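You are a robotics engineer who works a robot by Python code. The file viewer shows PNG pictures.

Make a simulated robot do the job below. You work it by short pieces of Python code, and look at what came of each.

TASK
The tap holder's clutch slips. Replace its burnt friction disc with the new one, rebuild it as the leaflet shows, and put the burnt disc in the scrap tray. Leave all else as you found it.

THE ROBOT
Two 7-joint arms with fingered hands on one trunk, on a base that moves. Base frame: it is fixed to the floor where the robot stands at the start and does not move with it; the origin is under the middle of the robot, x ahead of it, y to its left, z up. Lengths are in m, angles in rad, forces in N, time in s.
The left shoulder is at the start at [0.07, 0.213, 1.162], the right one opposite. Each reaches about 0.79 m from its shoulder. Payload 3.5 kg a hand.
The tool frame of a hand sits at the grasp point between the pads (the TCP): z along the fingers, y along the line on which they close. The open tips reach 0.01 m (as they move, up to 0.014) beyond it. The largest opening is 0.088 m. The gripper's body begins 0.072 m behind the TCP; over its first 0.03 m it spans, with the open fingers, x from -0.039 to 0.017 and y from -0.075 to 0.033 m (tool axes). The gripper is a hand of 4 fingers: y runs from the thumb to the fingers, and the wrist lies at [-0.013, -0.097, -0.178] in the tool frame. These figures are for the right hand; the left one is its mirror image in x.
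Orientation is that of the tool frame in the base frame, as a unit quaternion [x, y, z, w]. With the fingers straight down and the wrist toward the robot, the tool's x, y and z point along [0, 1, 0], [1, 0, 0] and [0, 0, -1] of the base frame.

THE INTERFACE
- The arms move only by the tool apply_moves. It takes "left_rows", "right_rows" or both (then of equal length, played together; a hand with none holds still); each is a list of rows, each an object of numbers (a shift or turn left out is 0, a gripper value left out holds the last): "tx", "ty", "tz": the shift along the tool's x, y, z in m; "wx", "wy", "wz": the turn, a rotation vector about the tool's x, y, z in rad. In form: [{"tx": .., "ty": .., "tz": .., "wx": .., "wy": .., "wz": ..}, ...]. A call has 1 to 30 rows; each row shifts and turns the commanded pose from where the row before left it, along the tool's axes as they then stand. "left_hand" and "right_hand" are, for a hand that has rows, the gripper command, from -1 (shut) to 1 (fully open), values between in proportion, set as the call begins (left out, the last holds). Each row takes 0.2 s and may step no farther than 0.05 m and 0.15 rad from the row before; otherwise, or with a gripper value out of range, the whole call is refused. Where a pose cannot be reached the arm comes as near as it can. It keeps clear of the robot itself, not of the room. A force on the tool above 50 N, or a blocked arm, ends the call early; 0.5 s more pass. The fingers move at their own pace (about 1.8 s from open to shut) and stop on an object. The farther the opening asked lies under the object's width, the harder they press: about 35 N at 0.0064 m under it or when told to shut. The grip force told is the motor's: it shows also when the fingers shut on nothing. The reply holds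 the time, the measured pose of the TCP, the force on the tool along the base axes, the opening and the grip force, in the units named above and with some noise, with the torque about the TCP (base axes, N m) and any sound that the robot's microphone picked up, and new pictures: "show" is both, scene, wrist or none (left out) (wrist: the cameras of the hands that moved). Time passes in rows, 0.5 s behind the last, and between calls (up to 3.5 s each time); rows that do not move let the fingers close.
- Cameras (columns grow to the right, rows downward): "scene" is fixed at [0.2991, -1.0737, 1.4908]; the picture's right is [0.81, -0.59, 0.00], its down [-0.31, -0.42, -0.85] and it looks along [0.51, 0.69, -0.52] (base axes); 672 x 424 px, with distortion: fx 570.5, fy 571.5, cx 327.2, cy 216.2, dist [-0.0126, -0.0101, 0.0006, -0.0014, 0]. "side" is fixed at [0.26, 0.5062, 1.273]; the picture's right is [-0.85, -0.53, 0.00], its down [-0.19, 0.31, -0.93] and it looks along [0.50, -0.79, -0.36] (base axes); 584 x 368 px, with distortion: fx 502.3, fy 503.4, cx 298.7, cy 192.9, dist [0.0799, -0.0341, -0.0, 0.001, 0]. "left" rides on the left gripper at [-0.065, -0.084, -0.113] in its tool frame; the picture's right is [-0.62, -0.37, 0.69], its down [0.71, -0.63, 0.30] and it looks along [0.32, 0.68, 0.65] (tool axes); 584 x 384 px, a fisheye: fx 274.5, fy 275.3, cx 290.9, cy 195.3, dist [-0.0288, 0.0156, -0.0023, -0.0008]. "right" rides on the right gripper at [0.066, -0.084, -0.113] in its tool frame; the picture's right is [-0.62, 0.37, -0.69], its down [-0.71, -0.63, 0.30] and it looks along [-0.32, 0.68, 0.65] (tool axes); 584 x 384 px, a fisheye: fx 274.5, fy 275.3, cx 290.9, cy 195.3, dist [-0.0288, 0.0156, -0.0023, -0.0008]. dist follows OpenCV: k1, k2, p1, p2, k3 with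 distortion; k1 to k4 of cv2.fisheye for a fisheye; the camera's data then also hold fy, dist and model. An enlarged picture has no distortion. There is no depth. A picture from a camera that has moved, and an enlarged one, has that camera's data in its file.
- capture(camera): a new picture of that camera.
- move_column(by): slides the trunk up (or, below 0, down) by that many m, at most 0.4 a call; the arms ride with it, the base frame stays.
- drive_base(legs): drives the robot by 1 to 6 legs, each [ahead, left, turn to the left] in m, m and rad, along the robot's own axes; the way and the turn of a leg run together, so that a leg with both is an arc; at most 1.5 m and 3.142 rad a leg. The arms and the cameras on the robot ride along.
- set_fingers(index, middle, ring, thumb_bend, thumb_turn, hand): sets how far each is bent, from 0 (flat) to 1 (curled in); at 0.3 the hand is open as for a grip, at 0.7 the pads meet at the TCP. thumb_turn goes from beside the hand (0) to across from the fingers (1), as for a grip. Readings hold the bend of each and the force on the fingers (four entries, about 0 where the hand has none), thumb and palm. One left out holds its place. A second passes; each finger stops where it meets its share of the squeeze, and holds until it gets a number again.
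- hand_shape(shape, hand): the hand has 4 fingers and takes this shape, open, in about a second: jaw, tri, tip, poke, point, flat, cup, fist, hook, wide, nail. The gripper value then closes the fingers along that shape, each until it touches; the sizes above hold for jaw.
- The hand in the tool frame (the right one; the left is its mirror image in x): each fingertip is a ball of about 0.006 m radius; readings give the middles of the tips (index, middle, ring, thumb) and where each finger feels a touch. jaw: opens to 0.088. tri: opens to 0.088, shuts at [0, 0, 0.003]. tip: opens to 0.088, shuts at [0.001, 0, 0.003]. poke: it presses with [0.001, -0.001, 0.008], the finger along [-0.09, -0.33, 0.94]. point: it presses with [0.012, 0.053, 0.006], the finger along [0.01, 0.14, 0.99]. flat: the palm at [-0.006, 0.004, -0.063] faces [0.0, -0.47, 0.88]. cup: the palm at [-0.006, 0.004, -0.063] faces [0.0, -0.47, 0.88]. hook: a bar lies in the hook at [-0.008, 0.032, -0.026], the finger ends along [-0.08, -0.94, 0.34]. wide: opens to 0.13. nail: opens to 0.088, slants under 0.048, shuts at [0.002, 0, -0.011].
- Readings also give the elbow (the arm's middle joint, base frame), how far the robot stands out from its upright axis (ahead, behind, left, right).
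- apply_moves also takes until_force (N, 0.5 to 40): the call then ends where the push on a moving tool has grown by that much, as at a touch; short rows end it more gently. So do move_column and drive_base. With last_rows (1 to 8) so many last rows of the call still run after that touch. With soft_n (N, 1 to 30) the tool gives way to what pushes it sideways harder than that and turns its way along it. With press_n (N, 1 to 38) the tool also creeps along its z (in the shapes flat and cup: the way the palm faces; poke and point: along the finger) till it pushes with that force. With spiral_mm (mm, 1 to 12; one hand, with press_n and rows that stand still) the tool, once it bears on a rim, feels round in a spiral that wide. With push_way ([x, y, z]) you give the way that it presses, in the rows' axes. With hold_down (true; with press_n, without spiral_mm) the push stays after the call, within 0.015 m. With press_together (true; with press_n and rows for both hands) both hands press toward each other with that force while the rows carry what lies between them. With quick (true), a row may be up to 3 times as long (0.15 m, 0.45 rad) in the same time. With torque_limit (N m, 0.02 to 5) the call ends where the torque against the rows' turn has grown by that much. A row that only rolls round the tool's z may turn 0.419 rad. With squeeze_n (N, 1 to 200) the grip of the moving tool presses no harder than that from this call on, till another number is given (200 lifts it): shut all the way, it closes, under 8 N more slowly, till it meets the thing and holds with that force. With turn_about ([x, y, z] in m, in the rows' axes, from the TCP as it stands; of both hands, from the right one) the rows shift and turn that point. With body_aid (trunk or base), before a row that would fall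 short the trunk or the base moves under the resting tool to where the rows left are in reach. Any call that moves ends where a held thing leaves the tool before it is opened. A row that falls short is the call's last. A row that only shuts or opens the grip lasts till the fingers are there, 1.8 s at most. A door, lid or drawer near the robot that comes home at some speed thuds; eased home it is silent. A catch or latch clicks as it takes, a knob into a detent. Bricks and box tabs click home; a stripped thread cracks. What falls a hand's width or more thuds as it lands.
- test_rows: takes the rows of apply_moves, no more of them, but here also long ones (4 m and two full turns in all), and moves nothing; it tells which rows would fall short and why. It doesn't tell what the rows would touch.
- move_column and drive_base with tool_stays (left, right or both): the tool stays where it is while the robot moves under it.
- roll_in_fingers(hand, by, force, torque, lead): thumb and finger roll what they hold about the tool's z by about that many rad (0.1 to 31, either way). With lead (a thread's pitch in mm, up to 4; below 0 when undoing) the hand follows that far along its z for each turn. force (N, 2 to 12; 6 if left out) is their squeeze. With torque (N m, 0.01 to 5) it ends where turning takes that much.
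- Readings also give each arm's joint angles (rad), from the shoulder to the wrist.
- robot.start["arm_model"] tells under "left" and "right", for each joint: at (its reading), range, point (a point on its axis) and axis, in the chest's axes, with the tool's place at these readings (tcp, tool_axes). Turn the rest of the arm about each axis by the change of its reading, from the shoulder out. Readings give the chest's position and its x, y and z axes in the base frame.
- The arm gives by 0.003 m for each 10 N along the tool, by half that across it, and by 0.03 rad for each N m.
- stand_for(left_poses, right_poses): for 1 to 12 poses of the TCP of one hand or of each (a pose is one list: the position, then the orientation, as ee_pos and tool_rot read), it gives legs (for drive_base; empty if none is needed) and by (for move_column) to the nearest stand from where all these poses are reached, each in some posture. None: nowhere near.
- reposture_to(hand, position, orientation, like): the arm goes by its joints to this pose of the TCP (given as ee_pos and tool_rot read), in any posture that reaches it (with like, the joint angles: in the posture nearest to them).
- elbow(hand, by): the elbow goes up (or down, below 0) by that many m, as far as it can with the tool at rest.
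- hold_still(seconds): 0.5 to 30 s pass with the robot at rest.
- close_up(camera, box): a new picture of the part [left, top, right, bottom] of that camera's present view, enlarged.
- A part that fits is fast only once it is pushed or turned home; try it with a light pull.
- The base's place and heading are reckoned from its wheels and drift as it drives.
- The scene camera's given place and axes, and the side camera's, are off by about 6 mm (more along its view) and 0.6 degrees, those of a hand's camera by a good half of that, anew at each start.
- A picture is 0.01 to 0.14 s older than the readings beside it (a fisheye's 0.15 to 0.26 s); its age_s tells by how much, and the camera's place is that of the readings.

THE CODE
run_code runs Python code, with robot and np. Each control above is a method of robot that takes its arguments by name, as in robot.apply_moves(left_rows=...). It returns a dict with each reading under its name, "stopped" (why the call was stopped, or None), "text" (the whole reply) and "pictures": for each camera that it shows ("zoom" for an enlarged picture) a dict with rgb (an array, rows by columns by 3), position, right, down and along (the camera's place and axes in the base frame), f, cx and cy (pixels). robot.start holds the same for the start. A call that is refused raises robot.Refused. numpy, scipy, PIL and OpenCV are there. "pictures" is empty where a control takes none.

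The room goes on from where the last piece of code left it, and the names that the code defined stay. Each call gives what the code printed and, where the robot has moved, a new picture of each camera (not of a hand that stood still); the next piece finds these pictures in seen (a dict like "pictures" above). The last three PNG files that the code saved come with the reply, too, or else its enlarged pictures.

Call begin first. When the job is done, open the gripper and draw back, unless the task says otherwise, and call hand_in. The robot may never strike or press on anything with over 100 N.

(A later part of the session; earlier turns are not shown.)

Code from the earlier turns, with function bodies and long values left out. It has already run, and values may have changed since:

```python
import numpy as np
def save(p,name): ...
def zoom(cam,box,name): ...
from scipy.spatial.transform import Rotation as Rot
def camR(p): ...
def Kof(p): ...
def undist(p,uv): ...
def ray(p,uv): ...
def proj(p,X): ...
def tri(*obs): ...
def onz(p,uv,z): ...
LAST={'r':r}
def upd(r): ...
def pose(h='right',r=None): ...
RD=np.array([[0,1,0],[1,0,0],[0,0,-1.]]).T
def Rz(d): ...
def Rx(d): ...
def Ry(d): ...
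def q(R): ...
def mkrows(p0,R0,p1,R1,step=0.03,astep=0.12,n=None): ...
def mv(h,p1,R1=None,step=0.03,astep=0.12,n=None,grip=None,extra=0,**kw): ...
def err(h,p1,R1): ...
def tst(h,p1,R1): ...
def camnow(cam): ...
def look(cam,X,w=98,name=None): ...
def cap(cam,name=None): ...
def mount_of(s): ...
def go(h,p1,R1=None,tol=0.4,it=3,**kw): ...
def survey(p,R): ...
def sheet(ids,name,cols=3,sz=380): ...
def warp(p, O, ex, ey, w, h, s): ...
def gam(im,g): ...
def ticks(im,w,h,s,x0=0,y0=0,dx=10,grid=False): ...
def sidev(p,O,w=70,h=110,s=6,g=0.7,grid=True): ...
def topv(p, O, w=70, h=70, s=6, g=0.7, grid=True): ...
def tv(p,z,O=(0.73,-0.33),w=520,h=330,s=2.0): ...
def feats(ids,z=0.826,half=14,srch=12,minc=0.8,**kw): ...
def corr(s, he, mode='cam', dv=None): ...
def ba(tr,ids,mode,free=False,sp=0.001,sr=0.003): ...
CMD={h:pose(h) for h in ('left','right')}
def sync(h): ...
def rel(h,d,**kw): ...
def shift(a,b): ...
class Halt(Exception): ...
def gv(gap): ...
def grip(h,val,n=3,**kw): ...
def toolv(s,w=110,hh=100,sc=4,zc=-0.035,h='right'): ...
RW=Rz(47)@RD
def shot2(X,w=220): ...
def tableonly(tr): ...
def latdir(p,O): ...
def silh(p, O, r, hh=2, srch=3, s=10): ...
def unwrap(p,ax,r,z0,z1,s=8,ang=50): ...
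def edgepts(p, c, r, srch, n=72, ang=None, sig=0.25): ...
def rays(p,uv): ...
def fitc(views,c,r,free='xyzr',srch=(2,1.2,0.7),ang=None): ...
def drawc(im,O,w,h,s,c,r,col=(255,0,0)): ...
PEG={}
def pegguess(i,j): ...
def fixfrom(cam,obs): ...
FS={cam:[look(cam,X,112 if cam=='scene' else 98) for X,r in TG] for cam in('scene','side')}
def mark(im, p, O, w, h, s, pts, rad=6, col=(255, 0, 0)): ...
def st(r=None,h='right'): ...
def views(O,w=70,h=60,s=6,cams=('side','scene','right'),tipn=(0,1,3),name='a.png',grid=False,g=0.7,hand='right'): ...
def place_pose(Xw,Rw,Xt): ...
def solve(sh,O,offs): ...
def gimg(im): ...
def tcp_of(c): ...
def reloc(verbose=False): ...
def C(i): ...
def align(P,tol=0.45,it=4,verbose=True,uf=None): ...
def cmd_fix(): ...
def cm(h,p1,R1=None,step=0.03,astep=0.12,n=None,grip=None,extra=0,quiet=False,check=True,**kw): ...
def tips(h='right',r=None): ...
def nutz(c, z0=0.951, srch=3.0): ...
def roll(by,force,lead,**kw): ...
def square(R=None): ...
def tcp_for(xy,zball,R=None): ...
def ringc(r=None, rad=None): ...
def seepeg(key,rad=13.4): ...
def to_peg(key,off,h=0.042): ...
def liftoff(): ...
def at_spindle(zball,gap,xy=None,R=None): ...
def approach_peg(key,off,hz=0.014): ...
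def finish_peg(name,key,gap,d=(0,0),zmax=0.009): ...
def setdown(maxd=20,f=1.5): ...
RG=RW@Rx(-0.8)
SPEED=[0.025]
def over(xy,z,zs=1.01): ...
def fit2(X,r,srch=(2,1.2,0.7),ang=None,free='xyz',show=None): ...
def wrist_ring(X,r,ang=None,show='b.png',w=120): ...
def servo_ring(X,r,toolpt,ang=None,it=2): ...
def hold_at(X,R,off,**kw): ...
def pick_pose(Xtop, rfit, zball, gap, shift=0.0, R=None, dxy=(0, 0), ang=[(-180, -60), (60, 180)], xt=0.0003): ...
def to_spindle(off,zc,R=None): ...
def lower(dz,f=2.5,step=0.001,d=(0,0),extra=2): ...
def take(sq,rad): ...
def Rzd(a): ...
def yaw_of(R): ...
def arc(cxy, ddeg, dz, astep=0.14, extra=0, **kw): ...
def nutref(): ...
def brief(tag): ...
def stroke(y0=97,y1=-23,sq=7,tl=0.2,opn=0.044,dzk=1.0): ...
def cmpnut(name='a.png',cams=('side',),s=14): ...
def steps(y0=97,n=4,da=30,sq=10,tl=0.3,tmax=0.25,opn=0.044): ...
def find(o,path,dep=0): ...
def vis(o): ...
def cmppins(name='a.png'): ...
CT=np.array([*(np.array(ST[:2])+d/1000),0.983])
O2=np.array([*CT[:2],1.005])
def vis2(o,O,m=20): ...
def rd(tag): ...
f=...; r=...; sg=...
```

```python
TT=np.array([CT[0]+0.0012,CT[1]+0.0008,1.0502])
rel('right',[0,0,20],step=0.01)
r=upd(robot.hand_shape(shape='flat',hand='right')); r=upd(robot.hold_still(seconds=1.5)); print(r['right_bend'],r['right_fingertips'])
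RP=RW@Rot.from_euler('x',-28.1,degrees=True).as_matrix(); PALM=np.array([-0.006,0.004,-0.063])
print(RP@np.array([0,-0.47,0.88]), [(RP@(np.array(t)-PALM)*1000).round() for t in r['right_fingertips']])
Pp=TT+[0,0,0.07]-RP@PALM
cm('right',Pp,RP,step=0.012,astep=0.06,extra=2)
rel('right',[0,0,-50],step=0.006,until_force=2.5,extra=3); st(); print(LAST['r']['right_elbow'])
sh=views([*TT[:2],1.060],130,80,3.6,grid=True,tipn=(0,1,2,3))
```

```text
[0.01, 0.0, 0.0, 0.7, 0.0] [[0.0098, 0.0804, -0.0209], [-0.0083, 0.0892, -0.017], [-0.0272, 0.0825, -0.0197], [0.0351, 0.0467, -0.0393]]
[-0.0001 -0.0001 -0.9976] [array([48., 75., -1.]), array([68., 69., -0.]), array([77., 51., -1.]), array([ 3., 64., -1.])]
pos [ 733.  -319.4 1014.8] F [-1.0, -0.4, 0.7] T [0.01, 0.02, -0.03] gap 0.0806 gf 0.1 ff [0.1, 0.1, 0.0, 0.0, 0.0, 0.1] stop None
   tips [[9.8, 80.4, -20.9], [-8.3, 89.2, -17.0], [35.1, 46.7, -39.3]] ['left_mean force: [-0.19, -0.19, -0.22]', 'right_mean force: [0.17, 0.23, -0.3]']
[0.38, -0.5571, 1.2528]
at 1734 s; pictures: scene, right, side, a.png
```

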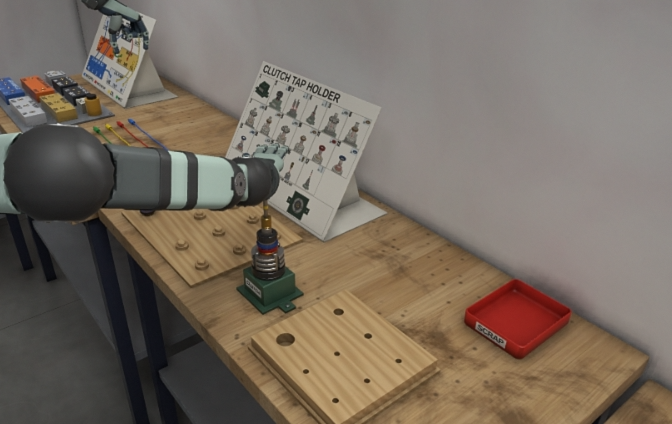

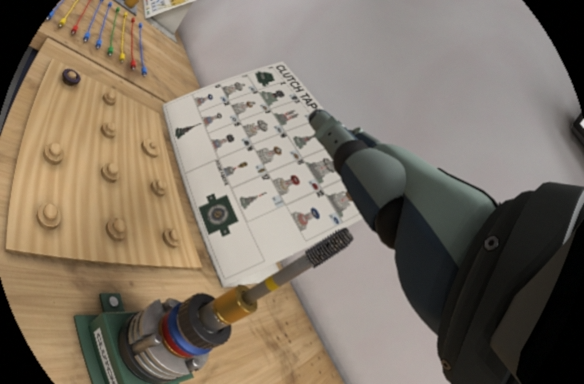

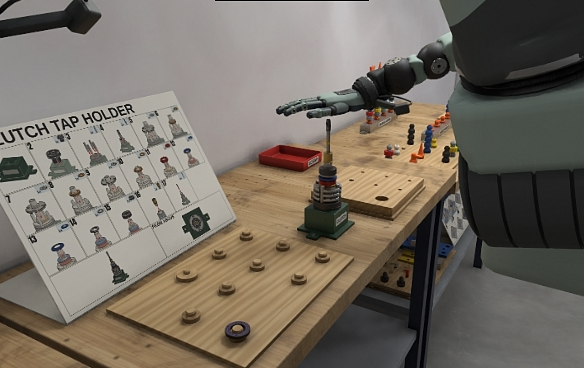

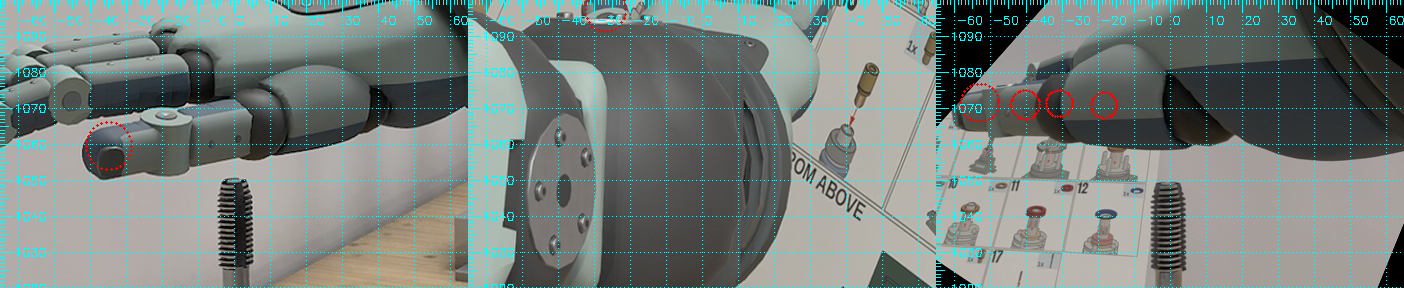

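```python
def palmz(): p,R=pose(); return round((p+R@PALM)[2]*1000,1)
r=rel('right',[0,0,-26],step=0.001,until_force=2.5,quiet=True); print(r['stopped'],palmz()); rd('touch')
sh=views([*TT[:2],1.030],90,110,4,grid=True,tipn=(0,1,2,3),cams=('side','right'),name='b.png')
if r['stopped']:
    for k in range(12):
        r=rel('right',[0,0,-1.0],step=0.0005,until_force=12,quiet=True,extra=3); f=rd((k,palmz()))
        if 'heard' in r['text'] or r['stopped'] or f>18 or np.hypot(*r['right_mean force'][:2])>4: break
sh=views([*CT[:2],1.015],40,94,7,grid=True,tipn=(0,1,3))
```

```text
stopped in row 27 (right hand): the force on the tool changed by as much as was asked; the commanded pose now lies on the row's line, as far along as the tool got 1048.6
touch [ 731.4 -319.5  991.1] [0.4, 0.4, 1.6] [-0.02, 0.01, 0.0] [0.0, 0.0, 0.1, 0.1, 0.1, 1.6] stopped in row 27 (right hand): the force on the tool changed by as much as was asked; the commanded pose now lies on the row's line, as far along as the tool got
(0, np.float64(1048.4)) [ 731.7 -319.2  990.9] [-0.26, 0.02, 1.85] [-0.04, 0.0, -0.01] [0.1, 0.0, 0.1, 0.0, 0.0, 1.9] None
(1, np.float64(1047.2)) [ 731.5 -318.   989.7] [-0.06, 0.18, 3.53] [-0.07, 0.04, 0.01] [0.0, 0.1, 0.0, 0.1, 0.0, 3.3] None
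(2, np.float64(1046.9)) [ 731.5 -318.1  989.4] [0.01, 0.12, 4.72] [-0.1, 0.04, -0.01] [0.1, 0.0, 0.0, 0.1, 0.0, 4.6] None
(3, np.float64(1046.2)) [ 732.8 -318.7  988.7] [-0.11, 0.67, 6.01] [-0.15, 0.07, 0.0] [0.0, 0.0, 0.0, 0.1, 0.1, 5.8] None
(4, np.float64(1046.2)) [ 732.8 -318.7  988.7] [0.2, 0.32, 6.36] [-0.16, 0.1, -0.03] [0.1, 0.0, 0.0, 0.0, 0.1, 5.6] None
(5, np.float64(1043.9)) [ 730.8 -319.4  986.4] [0.45, -0.12, 5.56] [-0.16, 0.13, 0.04] [0.0, 0.0, 0.0, 0.0, 0.0, 5.8] None
(6, np.float64(1043.7)) [ 730.7 -319.4  986.2] [0.55, 0.26, 7.08] [-0.2, 0.09, 0.01] [0.0, 0.0, 0.1, 0.1, 0.0, 7.1] None
(7, np.float64(1043.5)) [ 731.  -319.3  986. ] [0.18, 0.21, 8.57] [-0.2, 0.13, 0.06] [0.0, 0.1, 0.0, 0.1, 0.0, 8.8] None
(8, np.float64(1042.7)) [ 732.5 -319.9  985.2] [0.28, 0.03, 10.17] [-0.26, 0.16, -0.01] [0.1, 0.0, 0.0, 0.0, 0.0, 10.3] None
(9, np.float64(1042.5)) [ 730.9 -319.7  985. ] [0.5, 0.24, 10.5] [-0.3, 0.16, 0.01] [0.0, 0.0, 0.1, 0.0, 0.0, 10.5] None
['heard: snap']
(10, np.float64(1040.5)) [ 731.4 -319.   983. ] [0.35, 0.32, 7.48] [-0.24, 0.16, 0.01] [0.0, 0.0, 0.0, 0.0, 0.0, 7.9] None
at 1755 s; pictures: scene, right, side, b.png, a.png
```

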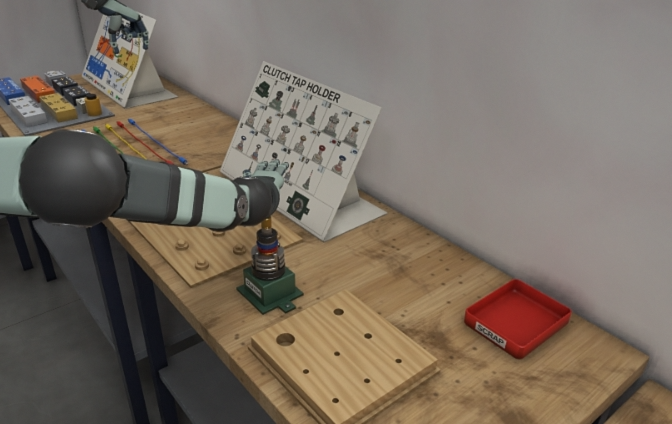

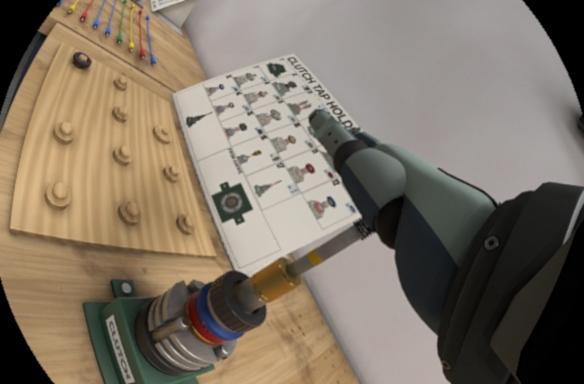

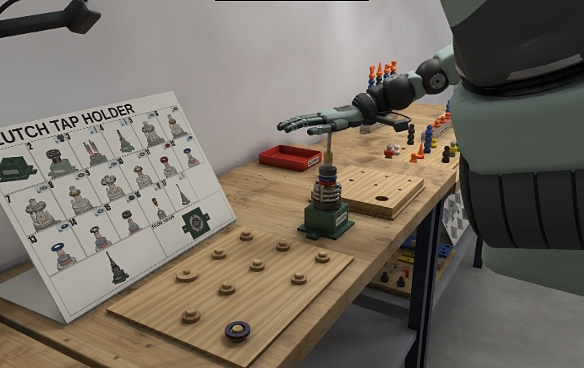

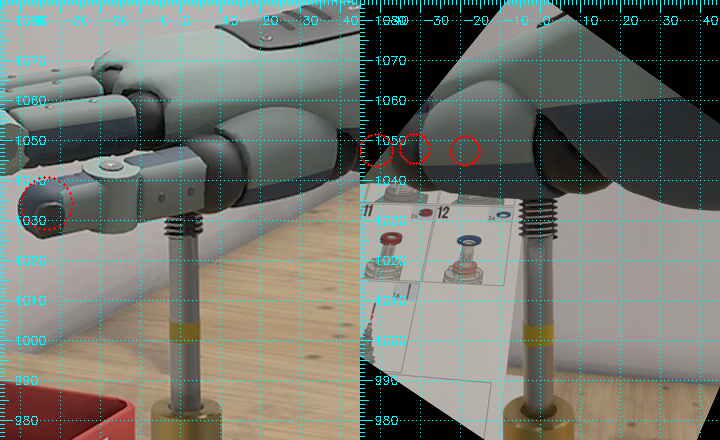

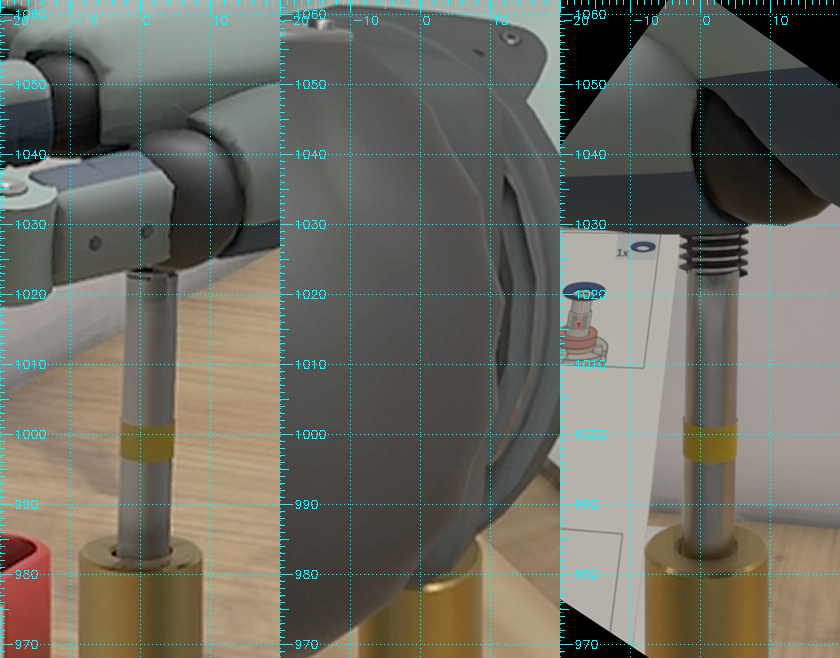

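```python
for k in range(3):
    r=rel('right',[0,0,-1.0],step=0.0005,until_force=12,quiet=True,extra=3); f=rd((k,palmz()))
    if r['stopped'] or f>14: break
rel('right',[0,0,16],step=0.002); rel('right',[0,0,70],step=0.01,extra=3); st()
ims=[]
for cam,s0 in(('side',FS['side'][0]),('scene',FS['scene'][0])):
    ims.append(sidev(C(s0),O2,36,100,7,g=0.7,grid=True))
    ims.append(sidev(C(look(cam,O2,98 if cam=='side' else 112)),O2,36,100,7,g=0.7,grid=True))
sheet(ims,'a.png',sz=None,cols=4)
```

```text
(0, np.float64(1039.2)) [ 729.6 -318.2  981.7] [0.51, 0.16, 8.33] [-0.23, 0.13, 0.0] [0.1, 0.1, 0.1, 0.0, 0.0, 8.6] None
(1, np.float64(1038.8)) [ 730.  -318.4  981.3] [0.61, -0.25, 9.97] [-0.24, 0.16, 0.0] [0.0, 0.0, 0.0, 0.0, 0.0, 10.1] None
(2, np.float64(1038.3)) [ 731.  -320.1  980.8] [0.24, 0.1, 11.31] [-0.29, 0.19, 0.07] [0.0, 0.0, 0.1, 0.1, 0.1, 11.6] None
pos [ 731.4 -319.8 1062.3] F [0.0, 0.4, -0.1] T [-0.01, -0.01, 0.0] gap 0.0806 gf 0.0 ff [0.0, 0.1, 0.0, 0.0, 0.0, 0.0] stop None
   tips [[9.8, 80.4, -20.9], [-8.3, 89.2, -17.0], [35.1, 46.7, -39.3]] ['left_mean force: [-0.16, 0.29, 0.02]', 'right_mean force: [-0.01, 0.08, -0.01]']
at 1764 s; pictures: scene, right, side, a.png
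```

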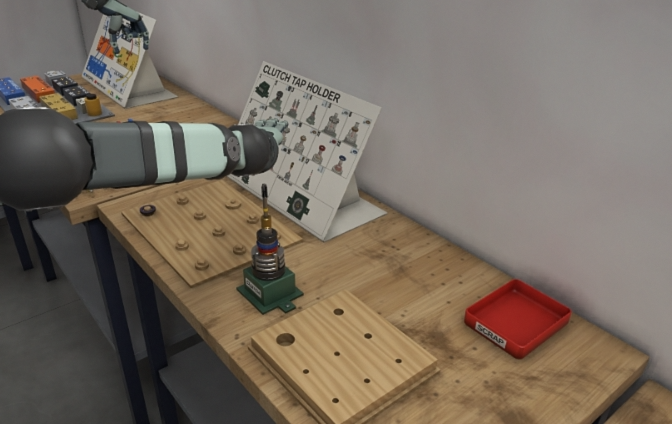

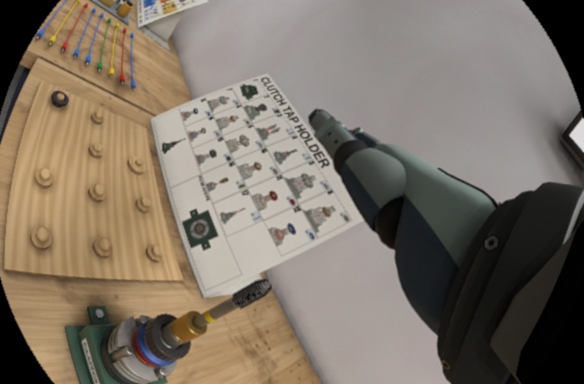

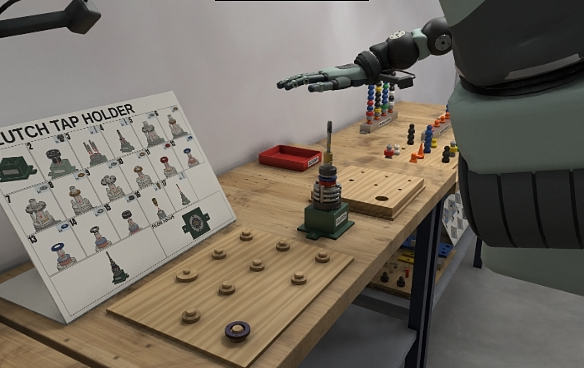

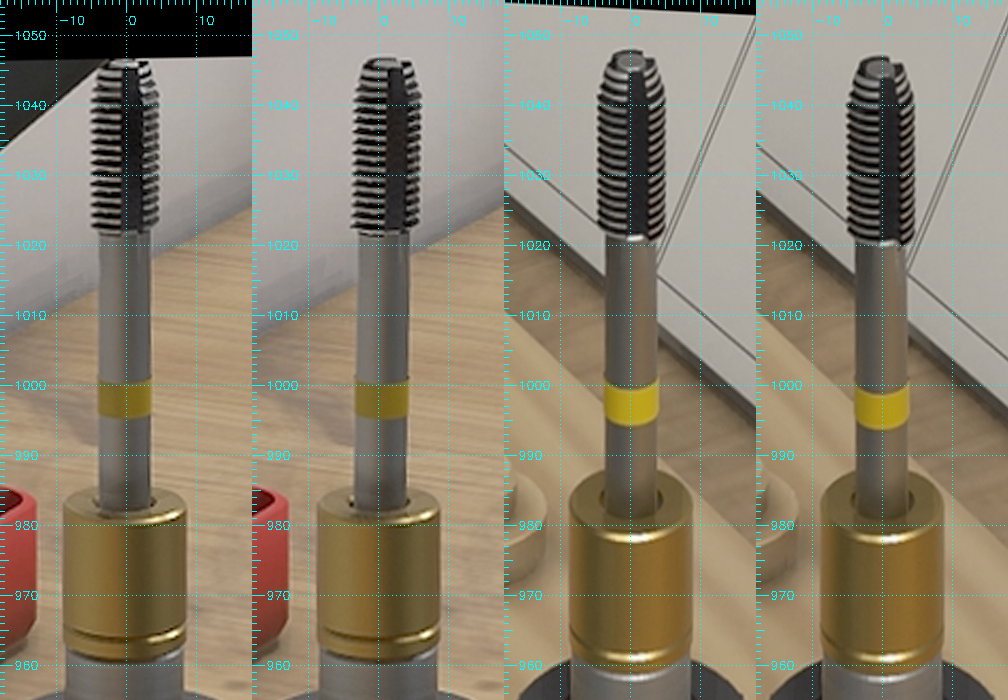

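```python
rel('right',[0,0,50],step=0.012)
cm('right',[0.70,-0.25,1.13],RG,step=0.02,astep=0.08,extra=1)
r=upd(robot.hand_shape(shape='tri',hand='right')); upd(robot.hold_still(seconds=1.5)); grip('right',gv(0.046),n=8); st(); print(LAST['r']['right_bend'])
key=(-1,2); print(PEG[key])
sh=views([*PEG[key],0.839],60,40,7,grid=True,name='a.png')
X=np.array([1.0,-0.67,0.845])
vs=[C(look('side',X,130)),C(look('scene',X,180))]
sheet([topv(c,X,220,220,2.6,g=0.8,grid=True) for c in vs],'b.png',sz=None,cols=2)
```

```text
pos [ 698.9 -250.2 1129.9] F [-0.7, 0.5, 0.0] T [0.01, -0.01, 0.01] gap 0.0463 gf 0.1 ff [0.1, 0.0, 0.0, 0.0, 0.0, 0.0] stop None
   tips [[6.8, 28.4, 3.8], [-7.3, 29.5, 2.4], [-0.5, -29.5, 3.2]] ['left_mean force: [0.19, 0.04, -0.17]', 'right_mean force: [-0.09, 0.04, 0.08]']
[0.49, 0.49, 0.95, 0.49, 1.0]
[0.6421 0.0477]
at 1772 s; pictures: scene, right, side, a.png, b.png
```

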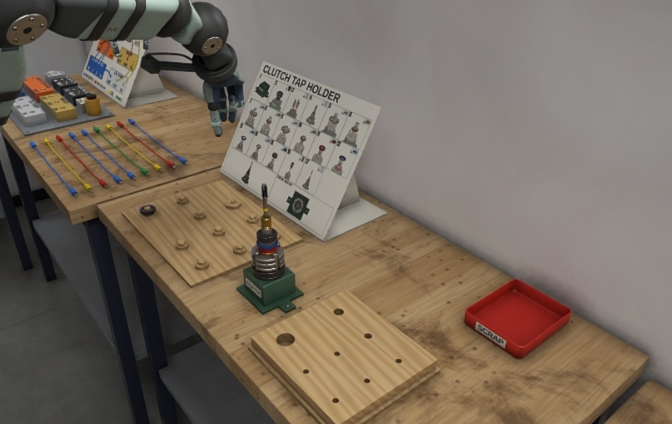

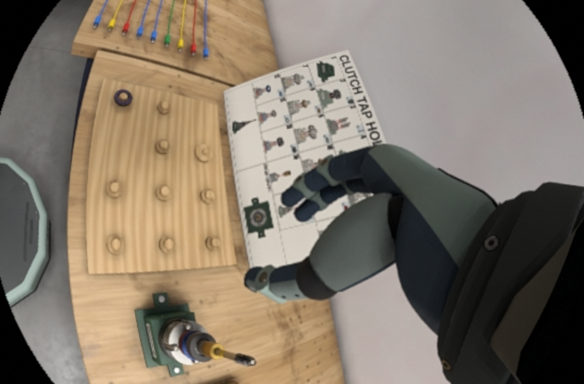

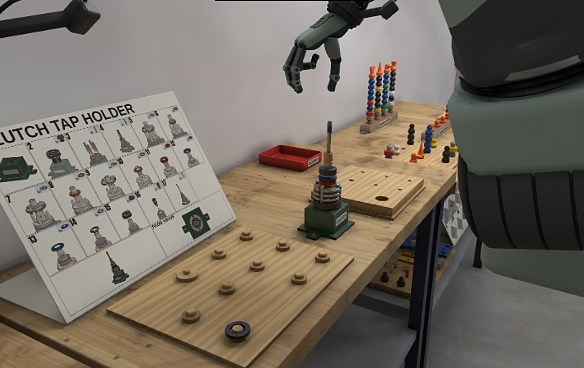

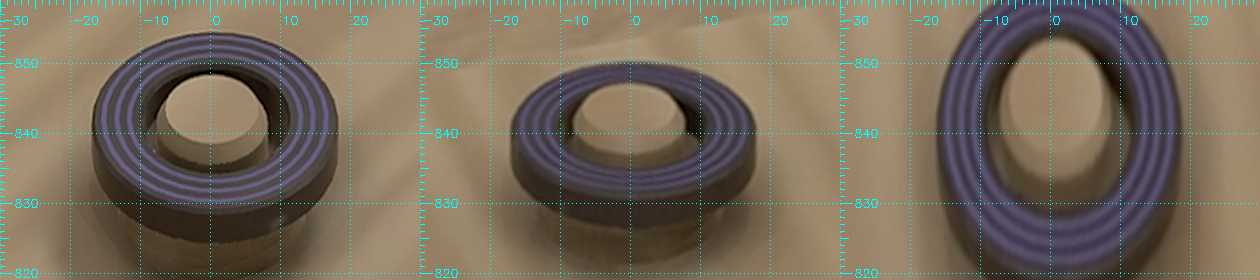

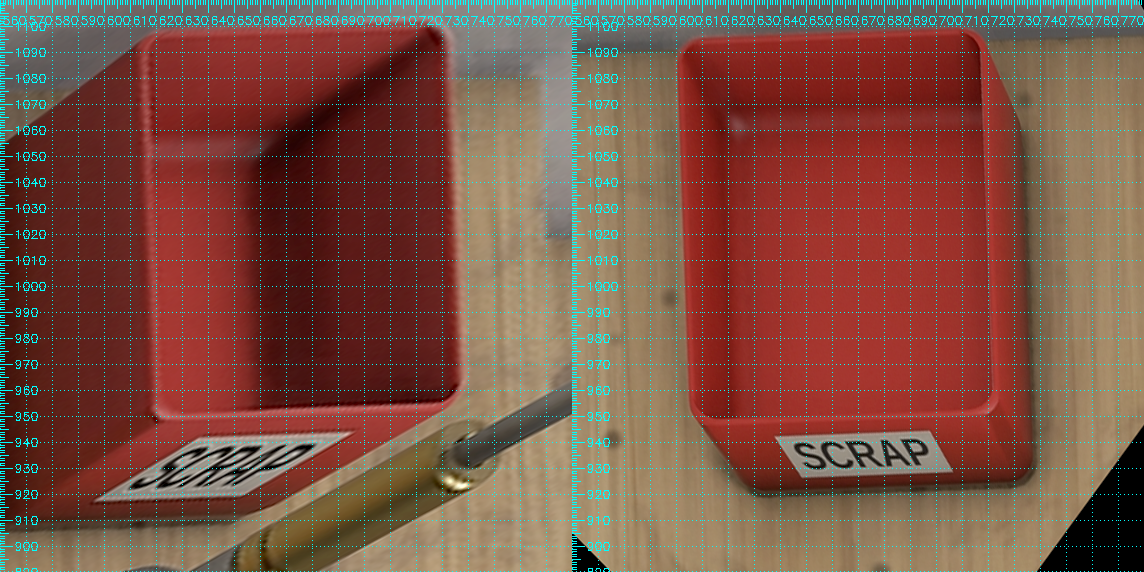

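```python
for yaw in (47,0,-25):
    for tl in (0,-20):
        R=Rzd(yaw)@RD@Rot.from_euler('x',tl,degrees=True).as_matrix(); q=Rot.from_matrix(R).as_quat().tolist()
        try:
            t=robot.stand_for(right_poses=[[0.995,-0.665,0.834,*q],[0.995,-0.665,0.92,*q]]); print(yaw,tl,t.get('legs'),t.get('by'),t['text'][:160].replace('\n',' | '))
        except Exception as e: print(yaw,tl,e)
d=solve(sh,[*PEG[key],0.839],[0.7,0.4,1.3]); D=np.array([*(PEG[key]+d/1000),0.841]); print(D)
SPEED[0]=0.025
cm('right',[0.68,-0.12,1.05],step=0.025)
sh=pick_pose(D,17.3,0.8386,0.046,shift=0.0005,ang=[(-30,130)])
```

```text
47 0 [[0.3, -0.225, 0.0]] 0.0 legs: [[0.3, -0.225, 0.0]] | by: 0.0
47 -20 [[0.3, -0.225, 0.0]] 0.0 legs: [[0.3, -0.225, 0.0]] | by: 0.0
0 0 [[0.225, -0.15, 0.0]] 0.0 legs: [[0.225, -0.15, 0.0]] | by: 0.0
0 -20 [[0.225, -0.15, 0.0]] 0.0 legs: [[0.225, -0.15, 0.0]] | by: 0.0
-25 0 [[0.225, -0.15, 0.0]] 0.0 legs: [[0.225, -0.15, 0.0]] | by: 0.0
-25 -20 [[0.225, -0.075, 0.0]] 0.0 legs: [[0.225, -0.075, 0.0]] | by: 0.0
offset [ 0.49 -1.52] res [-0.09  0.51 -0.57]
[0.6426 0.0462 0.841 ]
ring [642.8  49.6 841. ] fr 1.0 d [  0.1   4.3 -11.8]
ring [641.1  48.2 841. ] fr 0.9 d [  0.6  -0.3 -12.2]
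z 841.5 want 841.7 part in tool [ 2.3 -3.5  0.4] 0.79
pos [642.1  50.9 842.5] F [-0.2, -0.8, 0.2] T [0.01, 0.0, -0.01] gap 0.0463 gf 0.0 ff [0.0, 0.0, 0.0, 0.0, 0.1, 0.0] stop None
   tips [[6.8, 28.4, 3.8], [-7.3, 29.5, 2.4], [-0.5, -29.5, 3.2]] ['left_mean force: [0.2, 0.17, 0.01]', 'right_mean force: [-0.02, -0.13, -0.09]']
at 1785 s; pictures: scene, right, side, b.png, a.png
```

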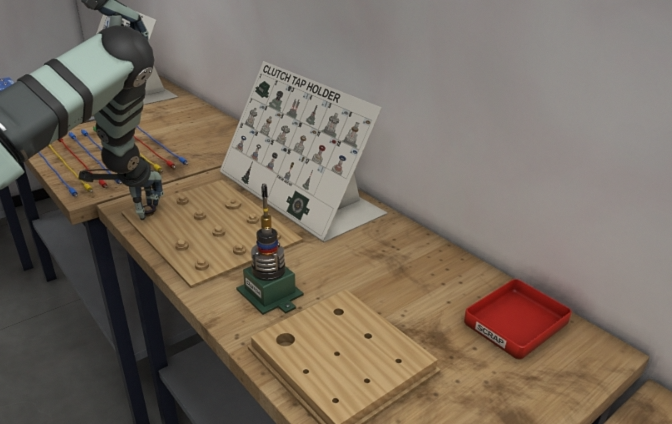

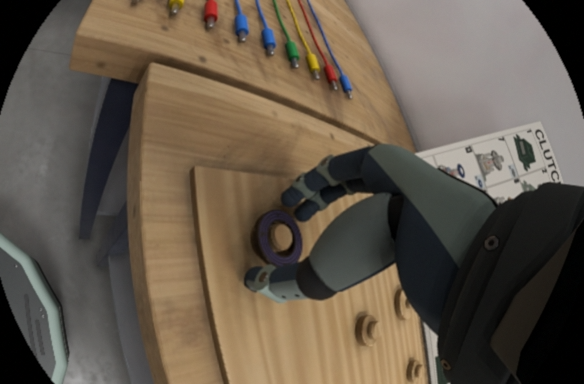

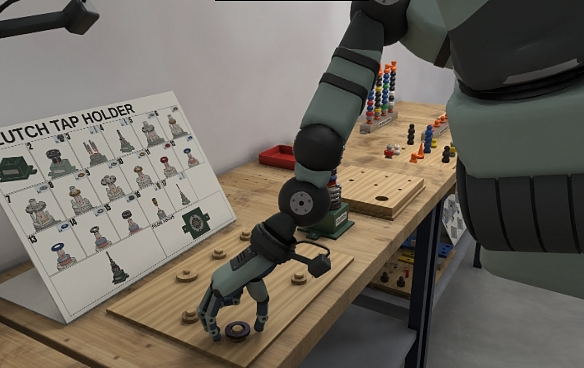

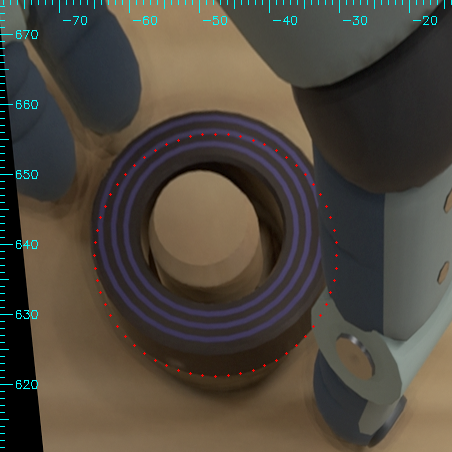

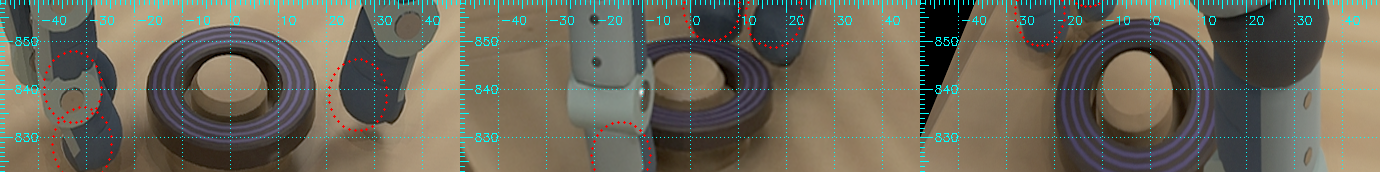

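```python
off=take(6,17.5); print(off)
sh=views([*D[:2],0.856],80,36,5.5,grid=True,name='b.png')
cm('right',[0.642,0.05,1.0],step=0.015)
R0=RD@Rot.from_euler('x',-10,degrees=True).as_matrix()
cm('right',[0.66,-0.15,1.14],step=0.015)
cm('right',[0.68,-0.28,1.15],R0,step=0.015,astep=0.07,extra=2); st()
r=LAST['r']; print(r['right_elbow'],r['left_elbow'],pose('left')[0],r['robot x, y, heading'] if 'robot x, y, heading' in r else '')
am=robot.start['arm_model']['right']
J=am['joints'] if 'joints' in am else am
try: print([np.round(j['point'],3).tolist() for j in J])
except Exception as e: print(am)
```

```text
pos [642.1  50.9 842.5] F [-0.3, -0.1, 0.4] T [-0.02, 0.01, -0.01] gap 0.0275 gf 5.9 ff [2.1, 3.3, 0.0, 0.1, 5.5, 0.0] stop None
   tips [[8.0, 19.1, 3.3], [-6.5, 19.7, 3.0], [0.9, -22.7, 3.1]] ['left_mean force: [0.33, 0.03, -0.1]', 'right_mean force: [-0.1, -0.02, 0.1]', 'right_touch: [[0.0054, 0.0162, 0.003], [-0.0073, 0.016, 0.0019], -, [0.0, -0.0163, 0.0025]]']
pos [643.2  50.7 857.6] F [0.3, 0.1, -0.1] T [-0.02, 0.0, -0.04] gap 0.0275 gf 5.9 ff [2.2, 3.2, 0.0, 0.1, 5.4, 0.1] stop None
   tips [[8.0, 19.1, 3.3], [-6.5, 19.7, 3.0], [0.9, -22.7, 3.1]] ['right_touch: [[0.0053, 0.0162, 0.0033], [-0.0069, 0.0155, 0.0023], -, [0.0008, -0.0171, 0.003]]']
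touch [[5.0, 15.9, 2.7], [-7.0, 16.3, 3.1], [-0.0, -17.0, 3.0]] centre -0.5 -0.1 res [-0.2 -0.4 -0.5]
[-0.0005 -0.0001  0.0029]
pos [ 676.6 -279.5 1147.7] F [-0.3, 0.1, -0.1] T [-0.02, 0.02, -0.01] gap 0.0274 gf 5.8 ff [2.1, 3.2, 0.0, 0.1, 5.3, 0.0] stop None
   tips [[8.0, 19.1, 3.3], [-6.5, 19.7, 3.0], [0.9, -22.7, 3.1]] ['left_mean force: [-0.19, -0.02, 0.05]', 'right_mean force: [-0.12, -0.14, -0.36]', 'right_touch: [[0.0049, 0.0162, 0.0031], [-0.0071, 0.0157, 0.0032], -, [-0.0003, -0.0171, 0.0023]]']
[0.3898, -0.4902, 1.3616] [0.3786, 0.2283, 1.4285] [0.7426 0.2901 1.1326] [0.2178, -0.0726, 0.005]
{'at': [2.63667, -0.16284, -1.19695, 2.14396, -1.09921, -0.19024, -0.37769], 'range': [[-1.15192, 2.96706], [-0.40143, 2.56563], [-2.56563, 2.56563], [0.03491, 2.51327], [-1.46608, 1.46608], [-2.00713, 2.00713], [-3.00197, 3.00197]], 'point': [[0.0667, -0.1442, 0.0005], [0.0667, -0.2117, 0.0006], [0.1087, -0.1973, 0.0771], [0.2182, -0.1902, 0.2545], [0.2519, -0.3913, 0.163], [0.3051, -0.3963, 0.1142], [0.3384, -0.3963, 0.0704]], 'axis': [[0.0, -1.0, 0.001], [0.8766, -0.0005, -0.4813], [0.4749, 0.163, 0.8648], [0.7875, 0.3599, -0.5003], [-0.6121, 0.3612, -0.7035], [-0.2931, -0.9298, -0.2224], [0.6055, -0.0005, -0.7958]], 'slides': [False, False, False, False, False, False, False], 'tcp': [0.4028, -0.3839, -0.0632], 'tool_axes': [[-0.0004, 1.0, -0.001], [1.0, 0.0004, 0.0046], [0.0046, -0.001, -1.0]]}
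at 1801 s; pictures: scene, right, side, b.png
```

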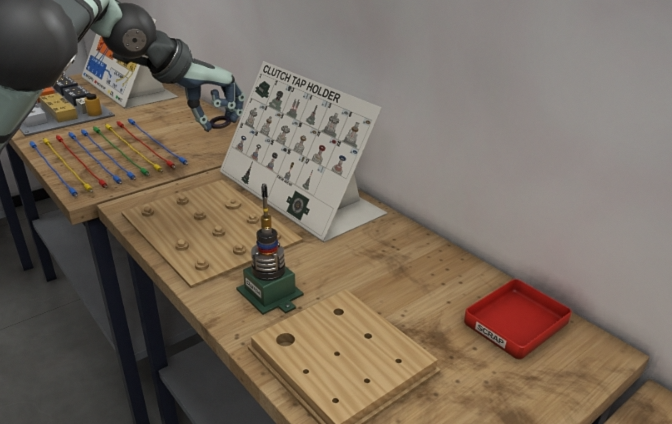

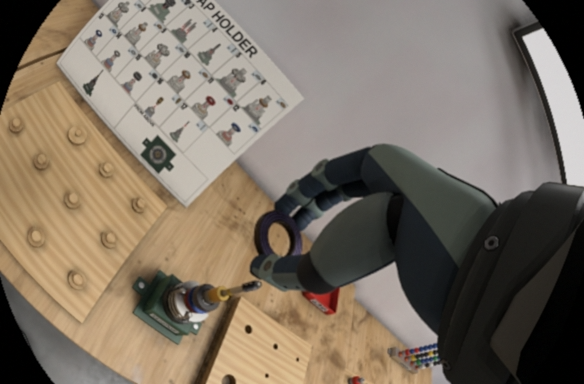

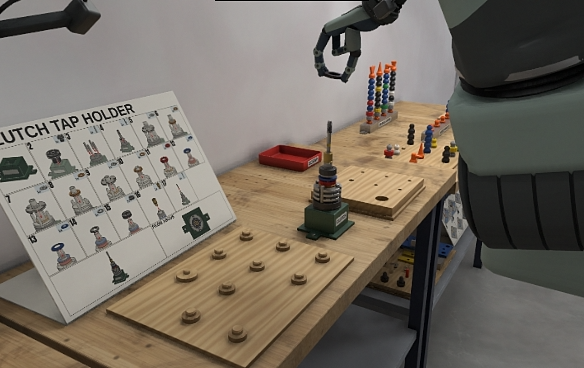

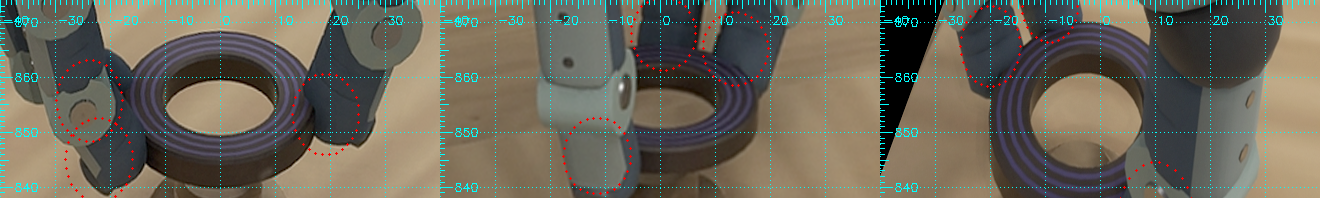

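```python
p0,R0=CMD['right']
for dzc in(0,0.08,0.15):
    for tl in(-10,-20,-30):
        R=RD@Rot.from_euler('x',tl,degrees=True).as_matrix()
        rows=mkrows(p0,R0,np.array([0.99,-0.30,0.838+dzc]),R,n=25)
        t=robot.test_rows(right_rows=rows)['text']; print(dzc,tl,t[:200].split('\n')[0])
```

```text
0 -10 every row is in reach
0 -20 every row is in reach
0 -30 every row is in reach
0.08 -10 every row is in reach
0.08 -20 every row is in reach
0.08 -30 every row is in reach
0.15 -10 every row is in reach
0.15 -20 every row is in reach
0.15 -30 every row is in reach
at 1801 s; pictures: scene, side
```

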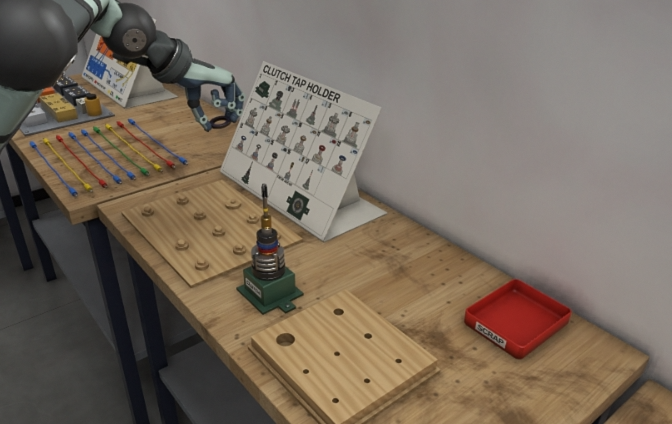

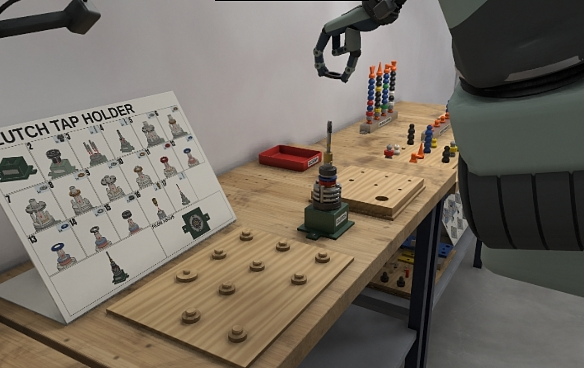

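```python
r=upd(robot.drive_base(legs=[[0.0,-0.36,0.0]])); print(r['stopped']); print([l for l in r['text'].split('\n') if 'robot x' in l or 'heard' in l or 'stands' in l])
sync('right'); sync('left'); st(); print(pose('left')[0])
```

```text
None
['robot x, y, heading: [0.2223, -0.4328, 0.015]', 'stands out: [0.574, 0.265, 0.425, 0.484]']
pos [ 680.8 -634.7 1147.4] F [0.0, 0.1, 0.2] T [-0.02, 0.0, 0.0] gap 0.0274 gf 6.3 ff [2.1, 3.1, 0.1, 0.1, 5.5, 0.0] stop None
   tips [[8.0, 19.1, 3.3], [-6.5, 19.7, 3.0], [0.9, -22.7, 3.1]] ['right_touch: [[0.0057, 0.016, 0.003], [-0.0069, 0.0162, 0.0033], -, [-0.0002, -0.0165, 0.0028]]']
[ 0.7426 -0.0644  1.1309]
at 1803 s; pictures: scene, right, left, side
```

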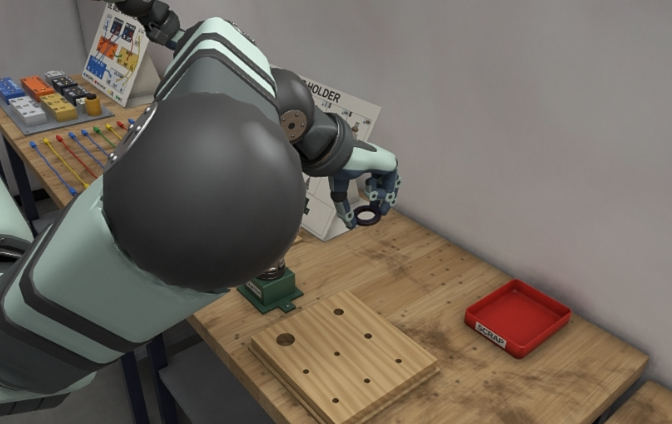

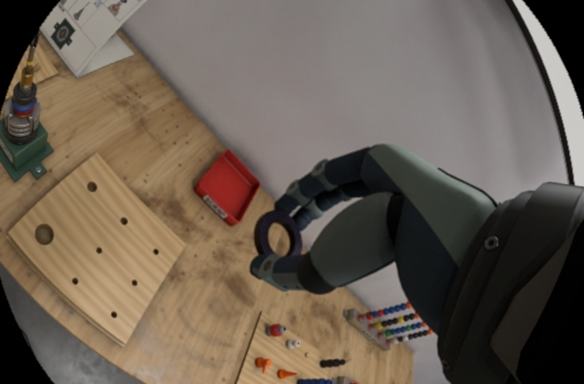

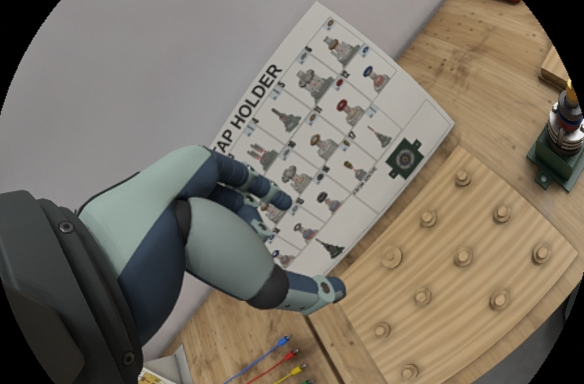

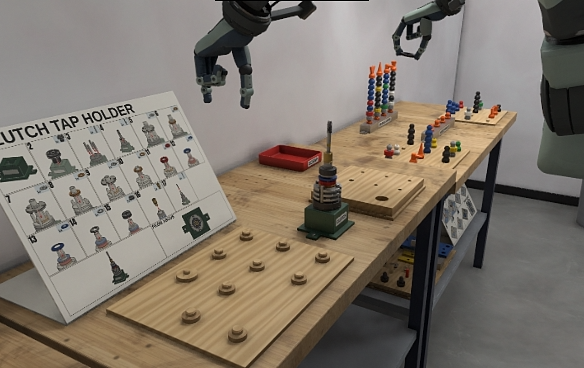

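```python
RS=RD@Rot.from_euler('x',-12,degrees=True).as_matrix()
cm('right',[0.88,-0.665,1.0],RS,step=0.018)
cm('right',[1.012,-0.665,0.90],RS,step=0.012)
cm('right',[1.012,-0.665,0.87],RS,step=0.006,until_force=3,extra=3); st(); print(LAST['r']['right_elbow'])
sh=views([1.02,-0.665,0.85],200,110,2.3,grid=False)
```

```text
Traceback (most recent call last):
  File "code195", line 4, in <module>
    cm('right',[1.012,-0.665,0.90],RS,step=0.012)
    ~~^^^^^^^^^^^^^^^^^^^^^^^^^^^^^^^^^^^^^^^^^^^
  File "code55", line 24, in cm
    if 'every row is in reach' not in t: raise Halt(t)
                                         ^^^^^^^^^^^^^
Halt: right hand would fall short: row 14 (row 14: the arm is stretched; short by 0.009 m and 0.0 rad; the last pose is in reach with the trunk moved by -0.05 m; with body_aid the robot looks for a place from which the rows are in reach)
right fingertips at the last pose, as now bent (base frame): [[1.03, -0.657, 0.902], [1.031, -0.672, 0.902], [0.995, -0.687, 0.954], [0.99, -0.664, 0.894]]
at 1807 s; pictures: scene, right, side
```

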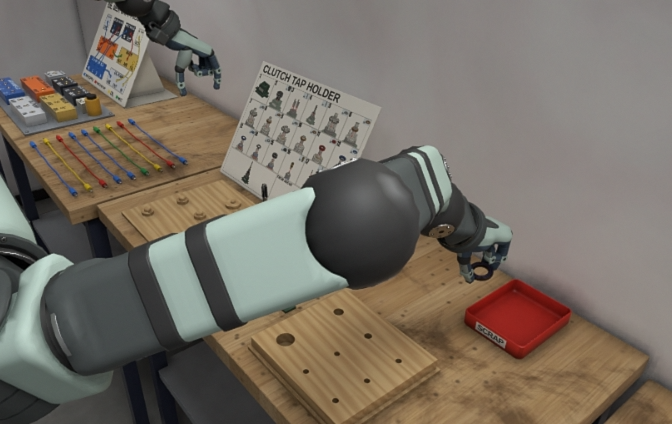

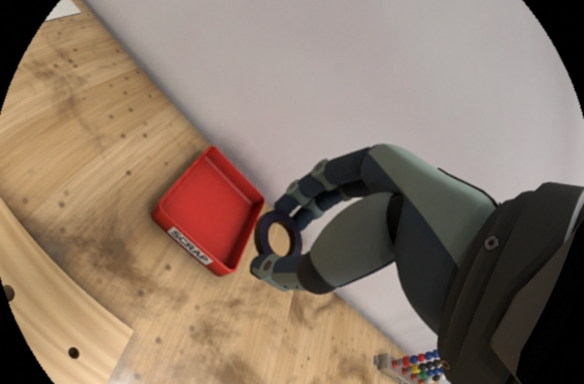

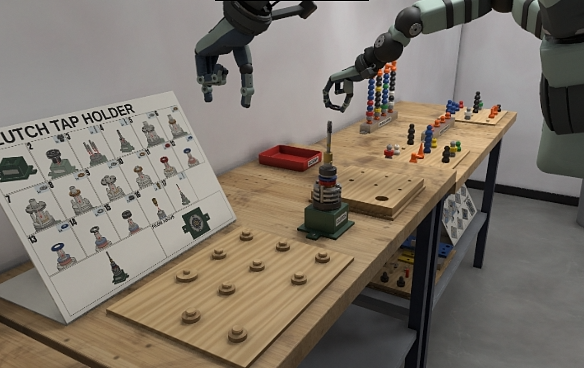

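```python
r=upd(robot.move_column(by=-0.07)); print(r['stopped']); sync('right'); sync('left'); print(pose()[0],pose('left')[0])
RS=RD@Rot.from_euler('x',-18,degrees=True).as_matrix()
cm('right',[1.003,-0.665,0.905],RS,step=0.012)
cm('right',[1.003,-0.665,0.875],RS,step=0.006,until_force=3,extra=3); st(); print(LAST['r']['right_elbow'])
sh=views([1.02,-0.665,0.85],200,110,2.3,grid=False)
```

```text
None
[ 0.8792 -0.6662  0.9307] [ 0.742  -0.0661  1.0628]
pos [1004.4 -665.   875.4] F [0.7, -1.2, -0.7] T [-0.01, 0.0, -0.03] gap 0.0277 gf 6.3 ff [2.0, 3.2, 0.1, 0.0, 5.4, 0.1] stop None
   tips [[8.0, 19.1, 3.3], [-6.5, 19.7, 3.0], [0.9, -22.7, 3.1]] ['left_mean force: [-0.12, 0.14, 0.12]', 'right_mean force: [-0.07, 0.04, -0.51]', 'right_touch: [[0.0047, 0.0159, 0.0031], [-0.0068, 0.0162, 0.0033], -, [-0.0002, -0.0175, 0.0032]]']
[0.5809, -0.7104, 1.1154]
at 1813 s; pictures: scene, right, left, side, a.png
```

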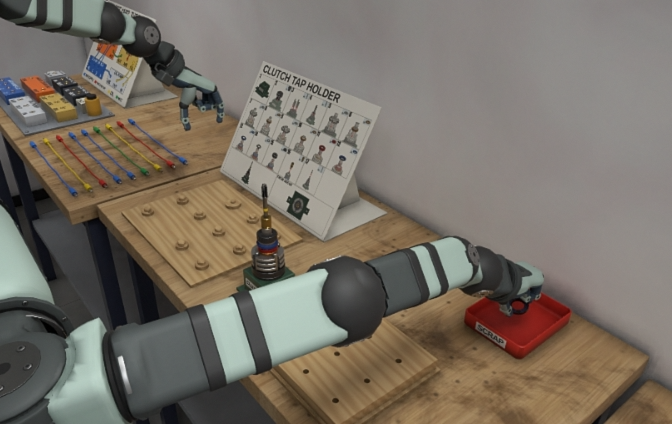

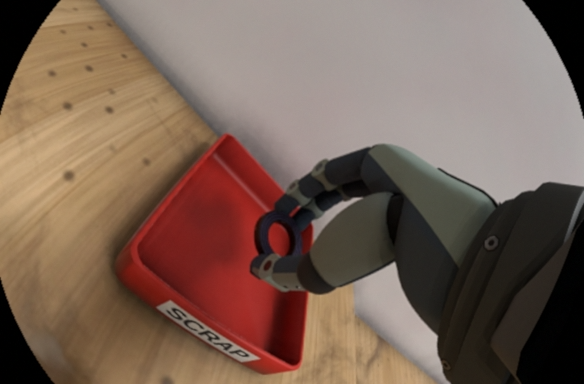

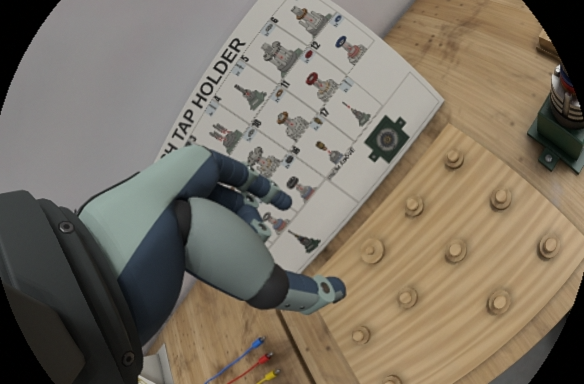

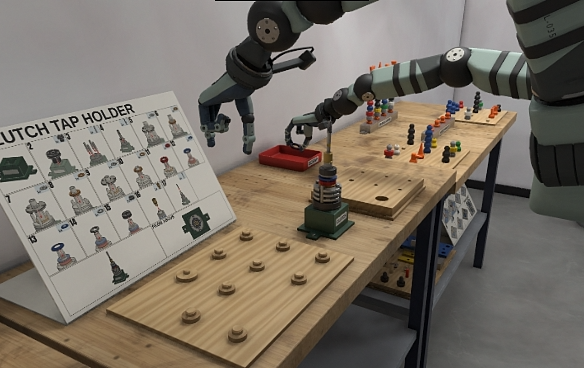

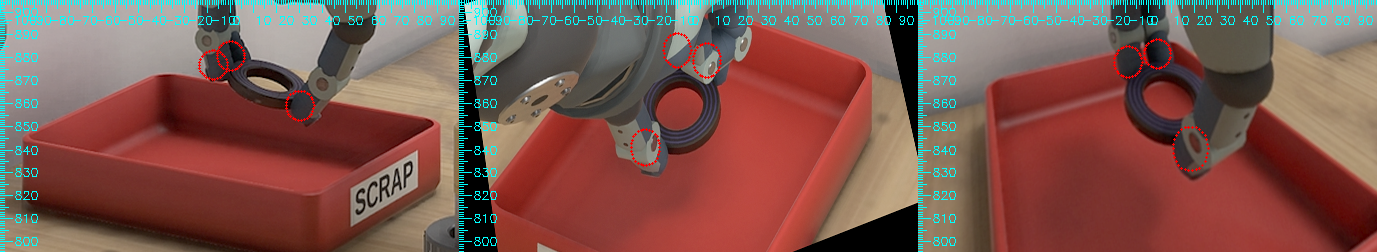

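```python
try: cm('right',[1.015,-0.665,0.862],RS,step=0.004,until_force=2.5,extra=1)
except Halt as e: print(e)
r=rel('right',[0,0,-26],step=0.001,until_force=2,quiet=True); print(r['stopped']); st()
sh=views([1.02,-0.665,0.85],200,110,2.3,grid=False)
```

```text
stopped in row 25 (right hand): the force on the tool changed by as much as was asked; the commanded pose now lies on the row's line, as far along as the tool got
pos [1014.3 -665.4  841. ] F [-0.7, -0.1, 0.3] T [0.0, 0.0, 0.01] gap 0.0273 gf 6.3 ff [2.3, 3.3, 0.1, 0.0, 6.3, 0.1] stop stopped in row 25 (right hand): the force on the tool changed by as much as was asked; the commanded pose now lies on the row's line, as far along as the tool got
   tips [[8.0, 19.1, 3.3], [-7.2, 20.5, 3.9], [0.9, -22.7, 3.1]] ['right_touch: [[0.0067, 0.0161, 0.0037], [-0.0068, 0.0164, 0.0026], -, [0.0017, -0.018, 0.0037]]']
at 1820 s; pictures: scene, right, side, a.png
```

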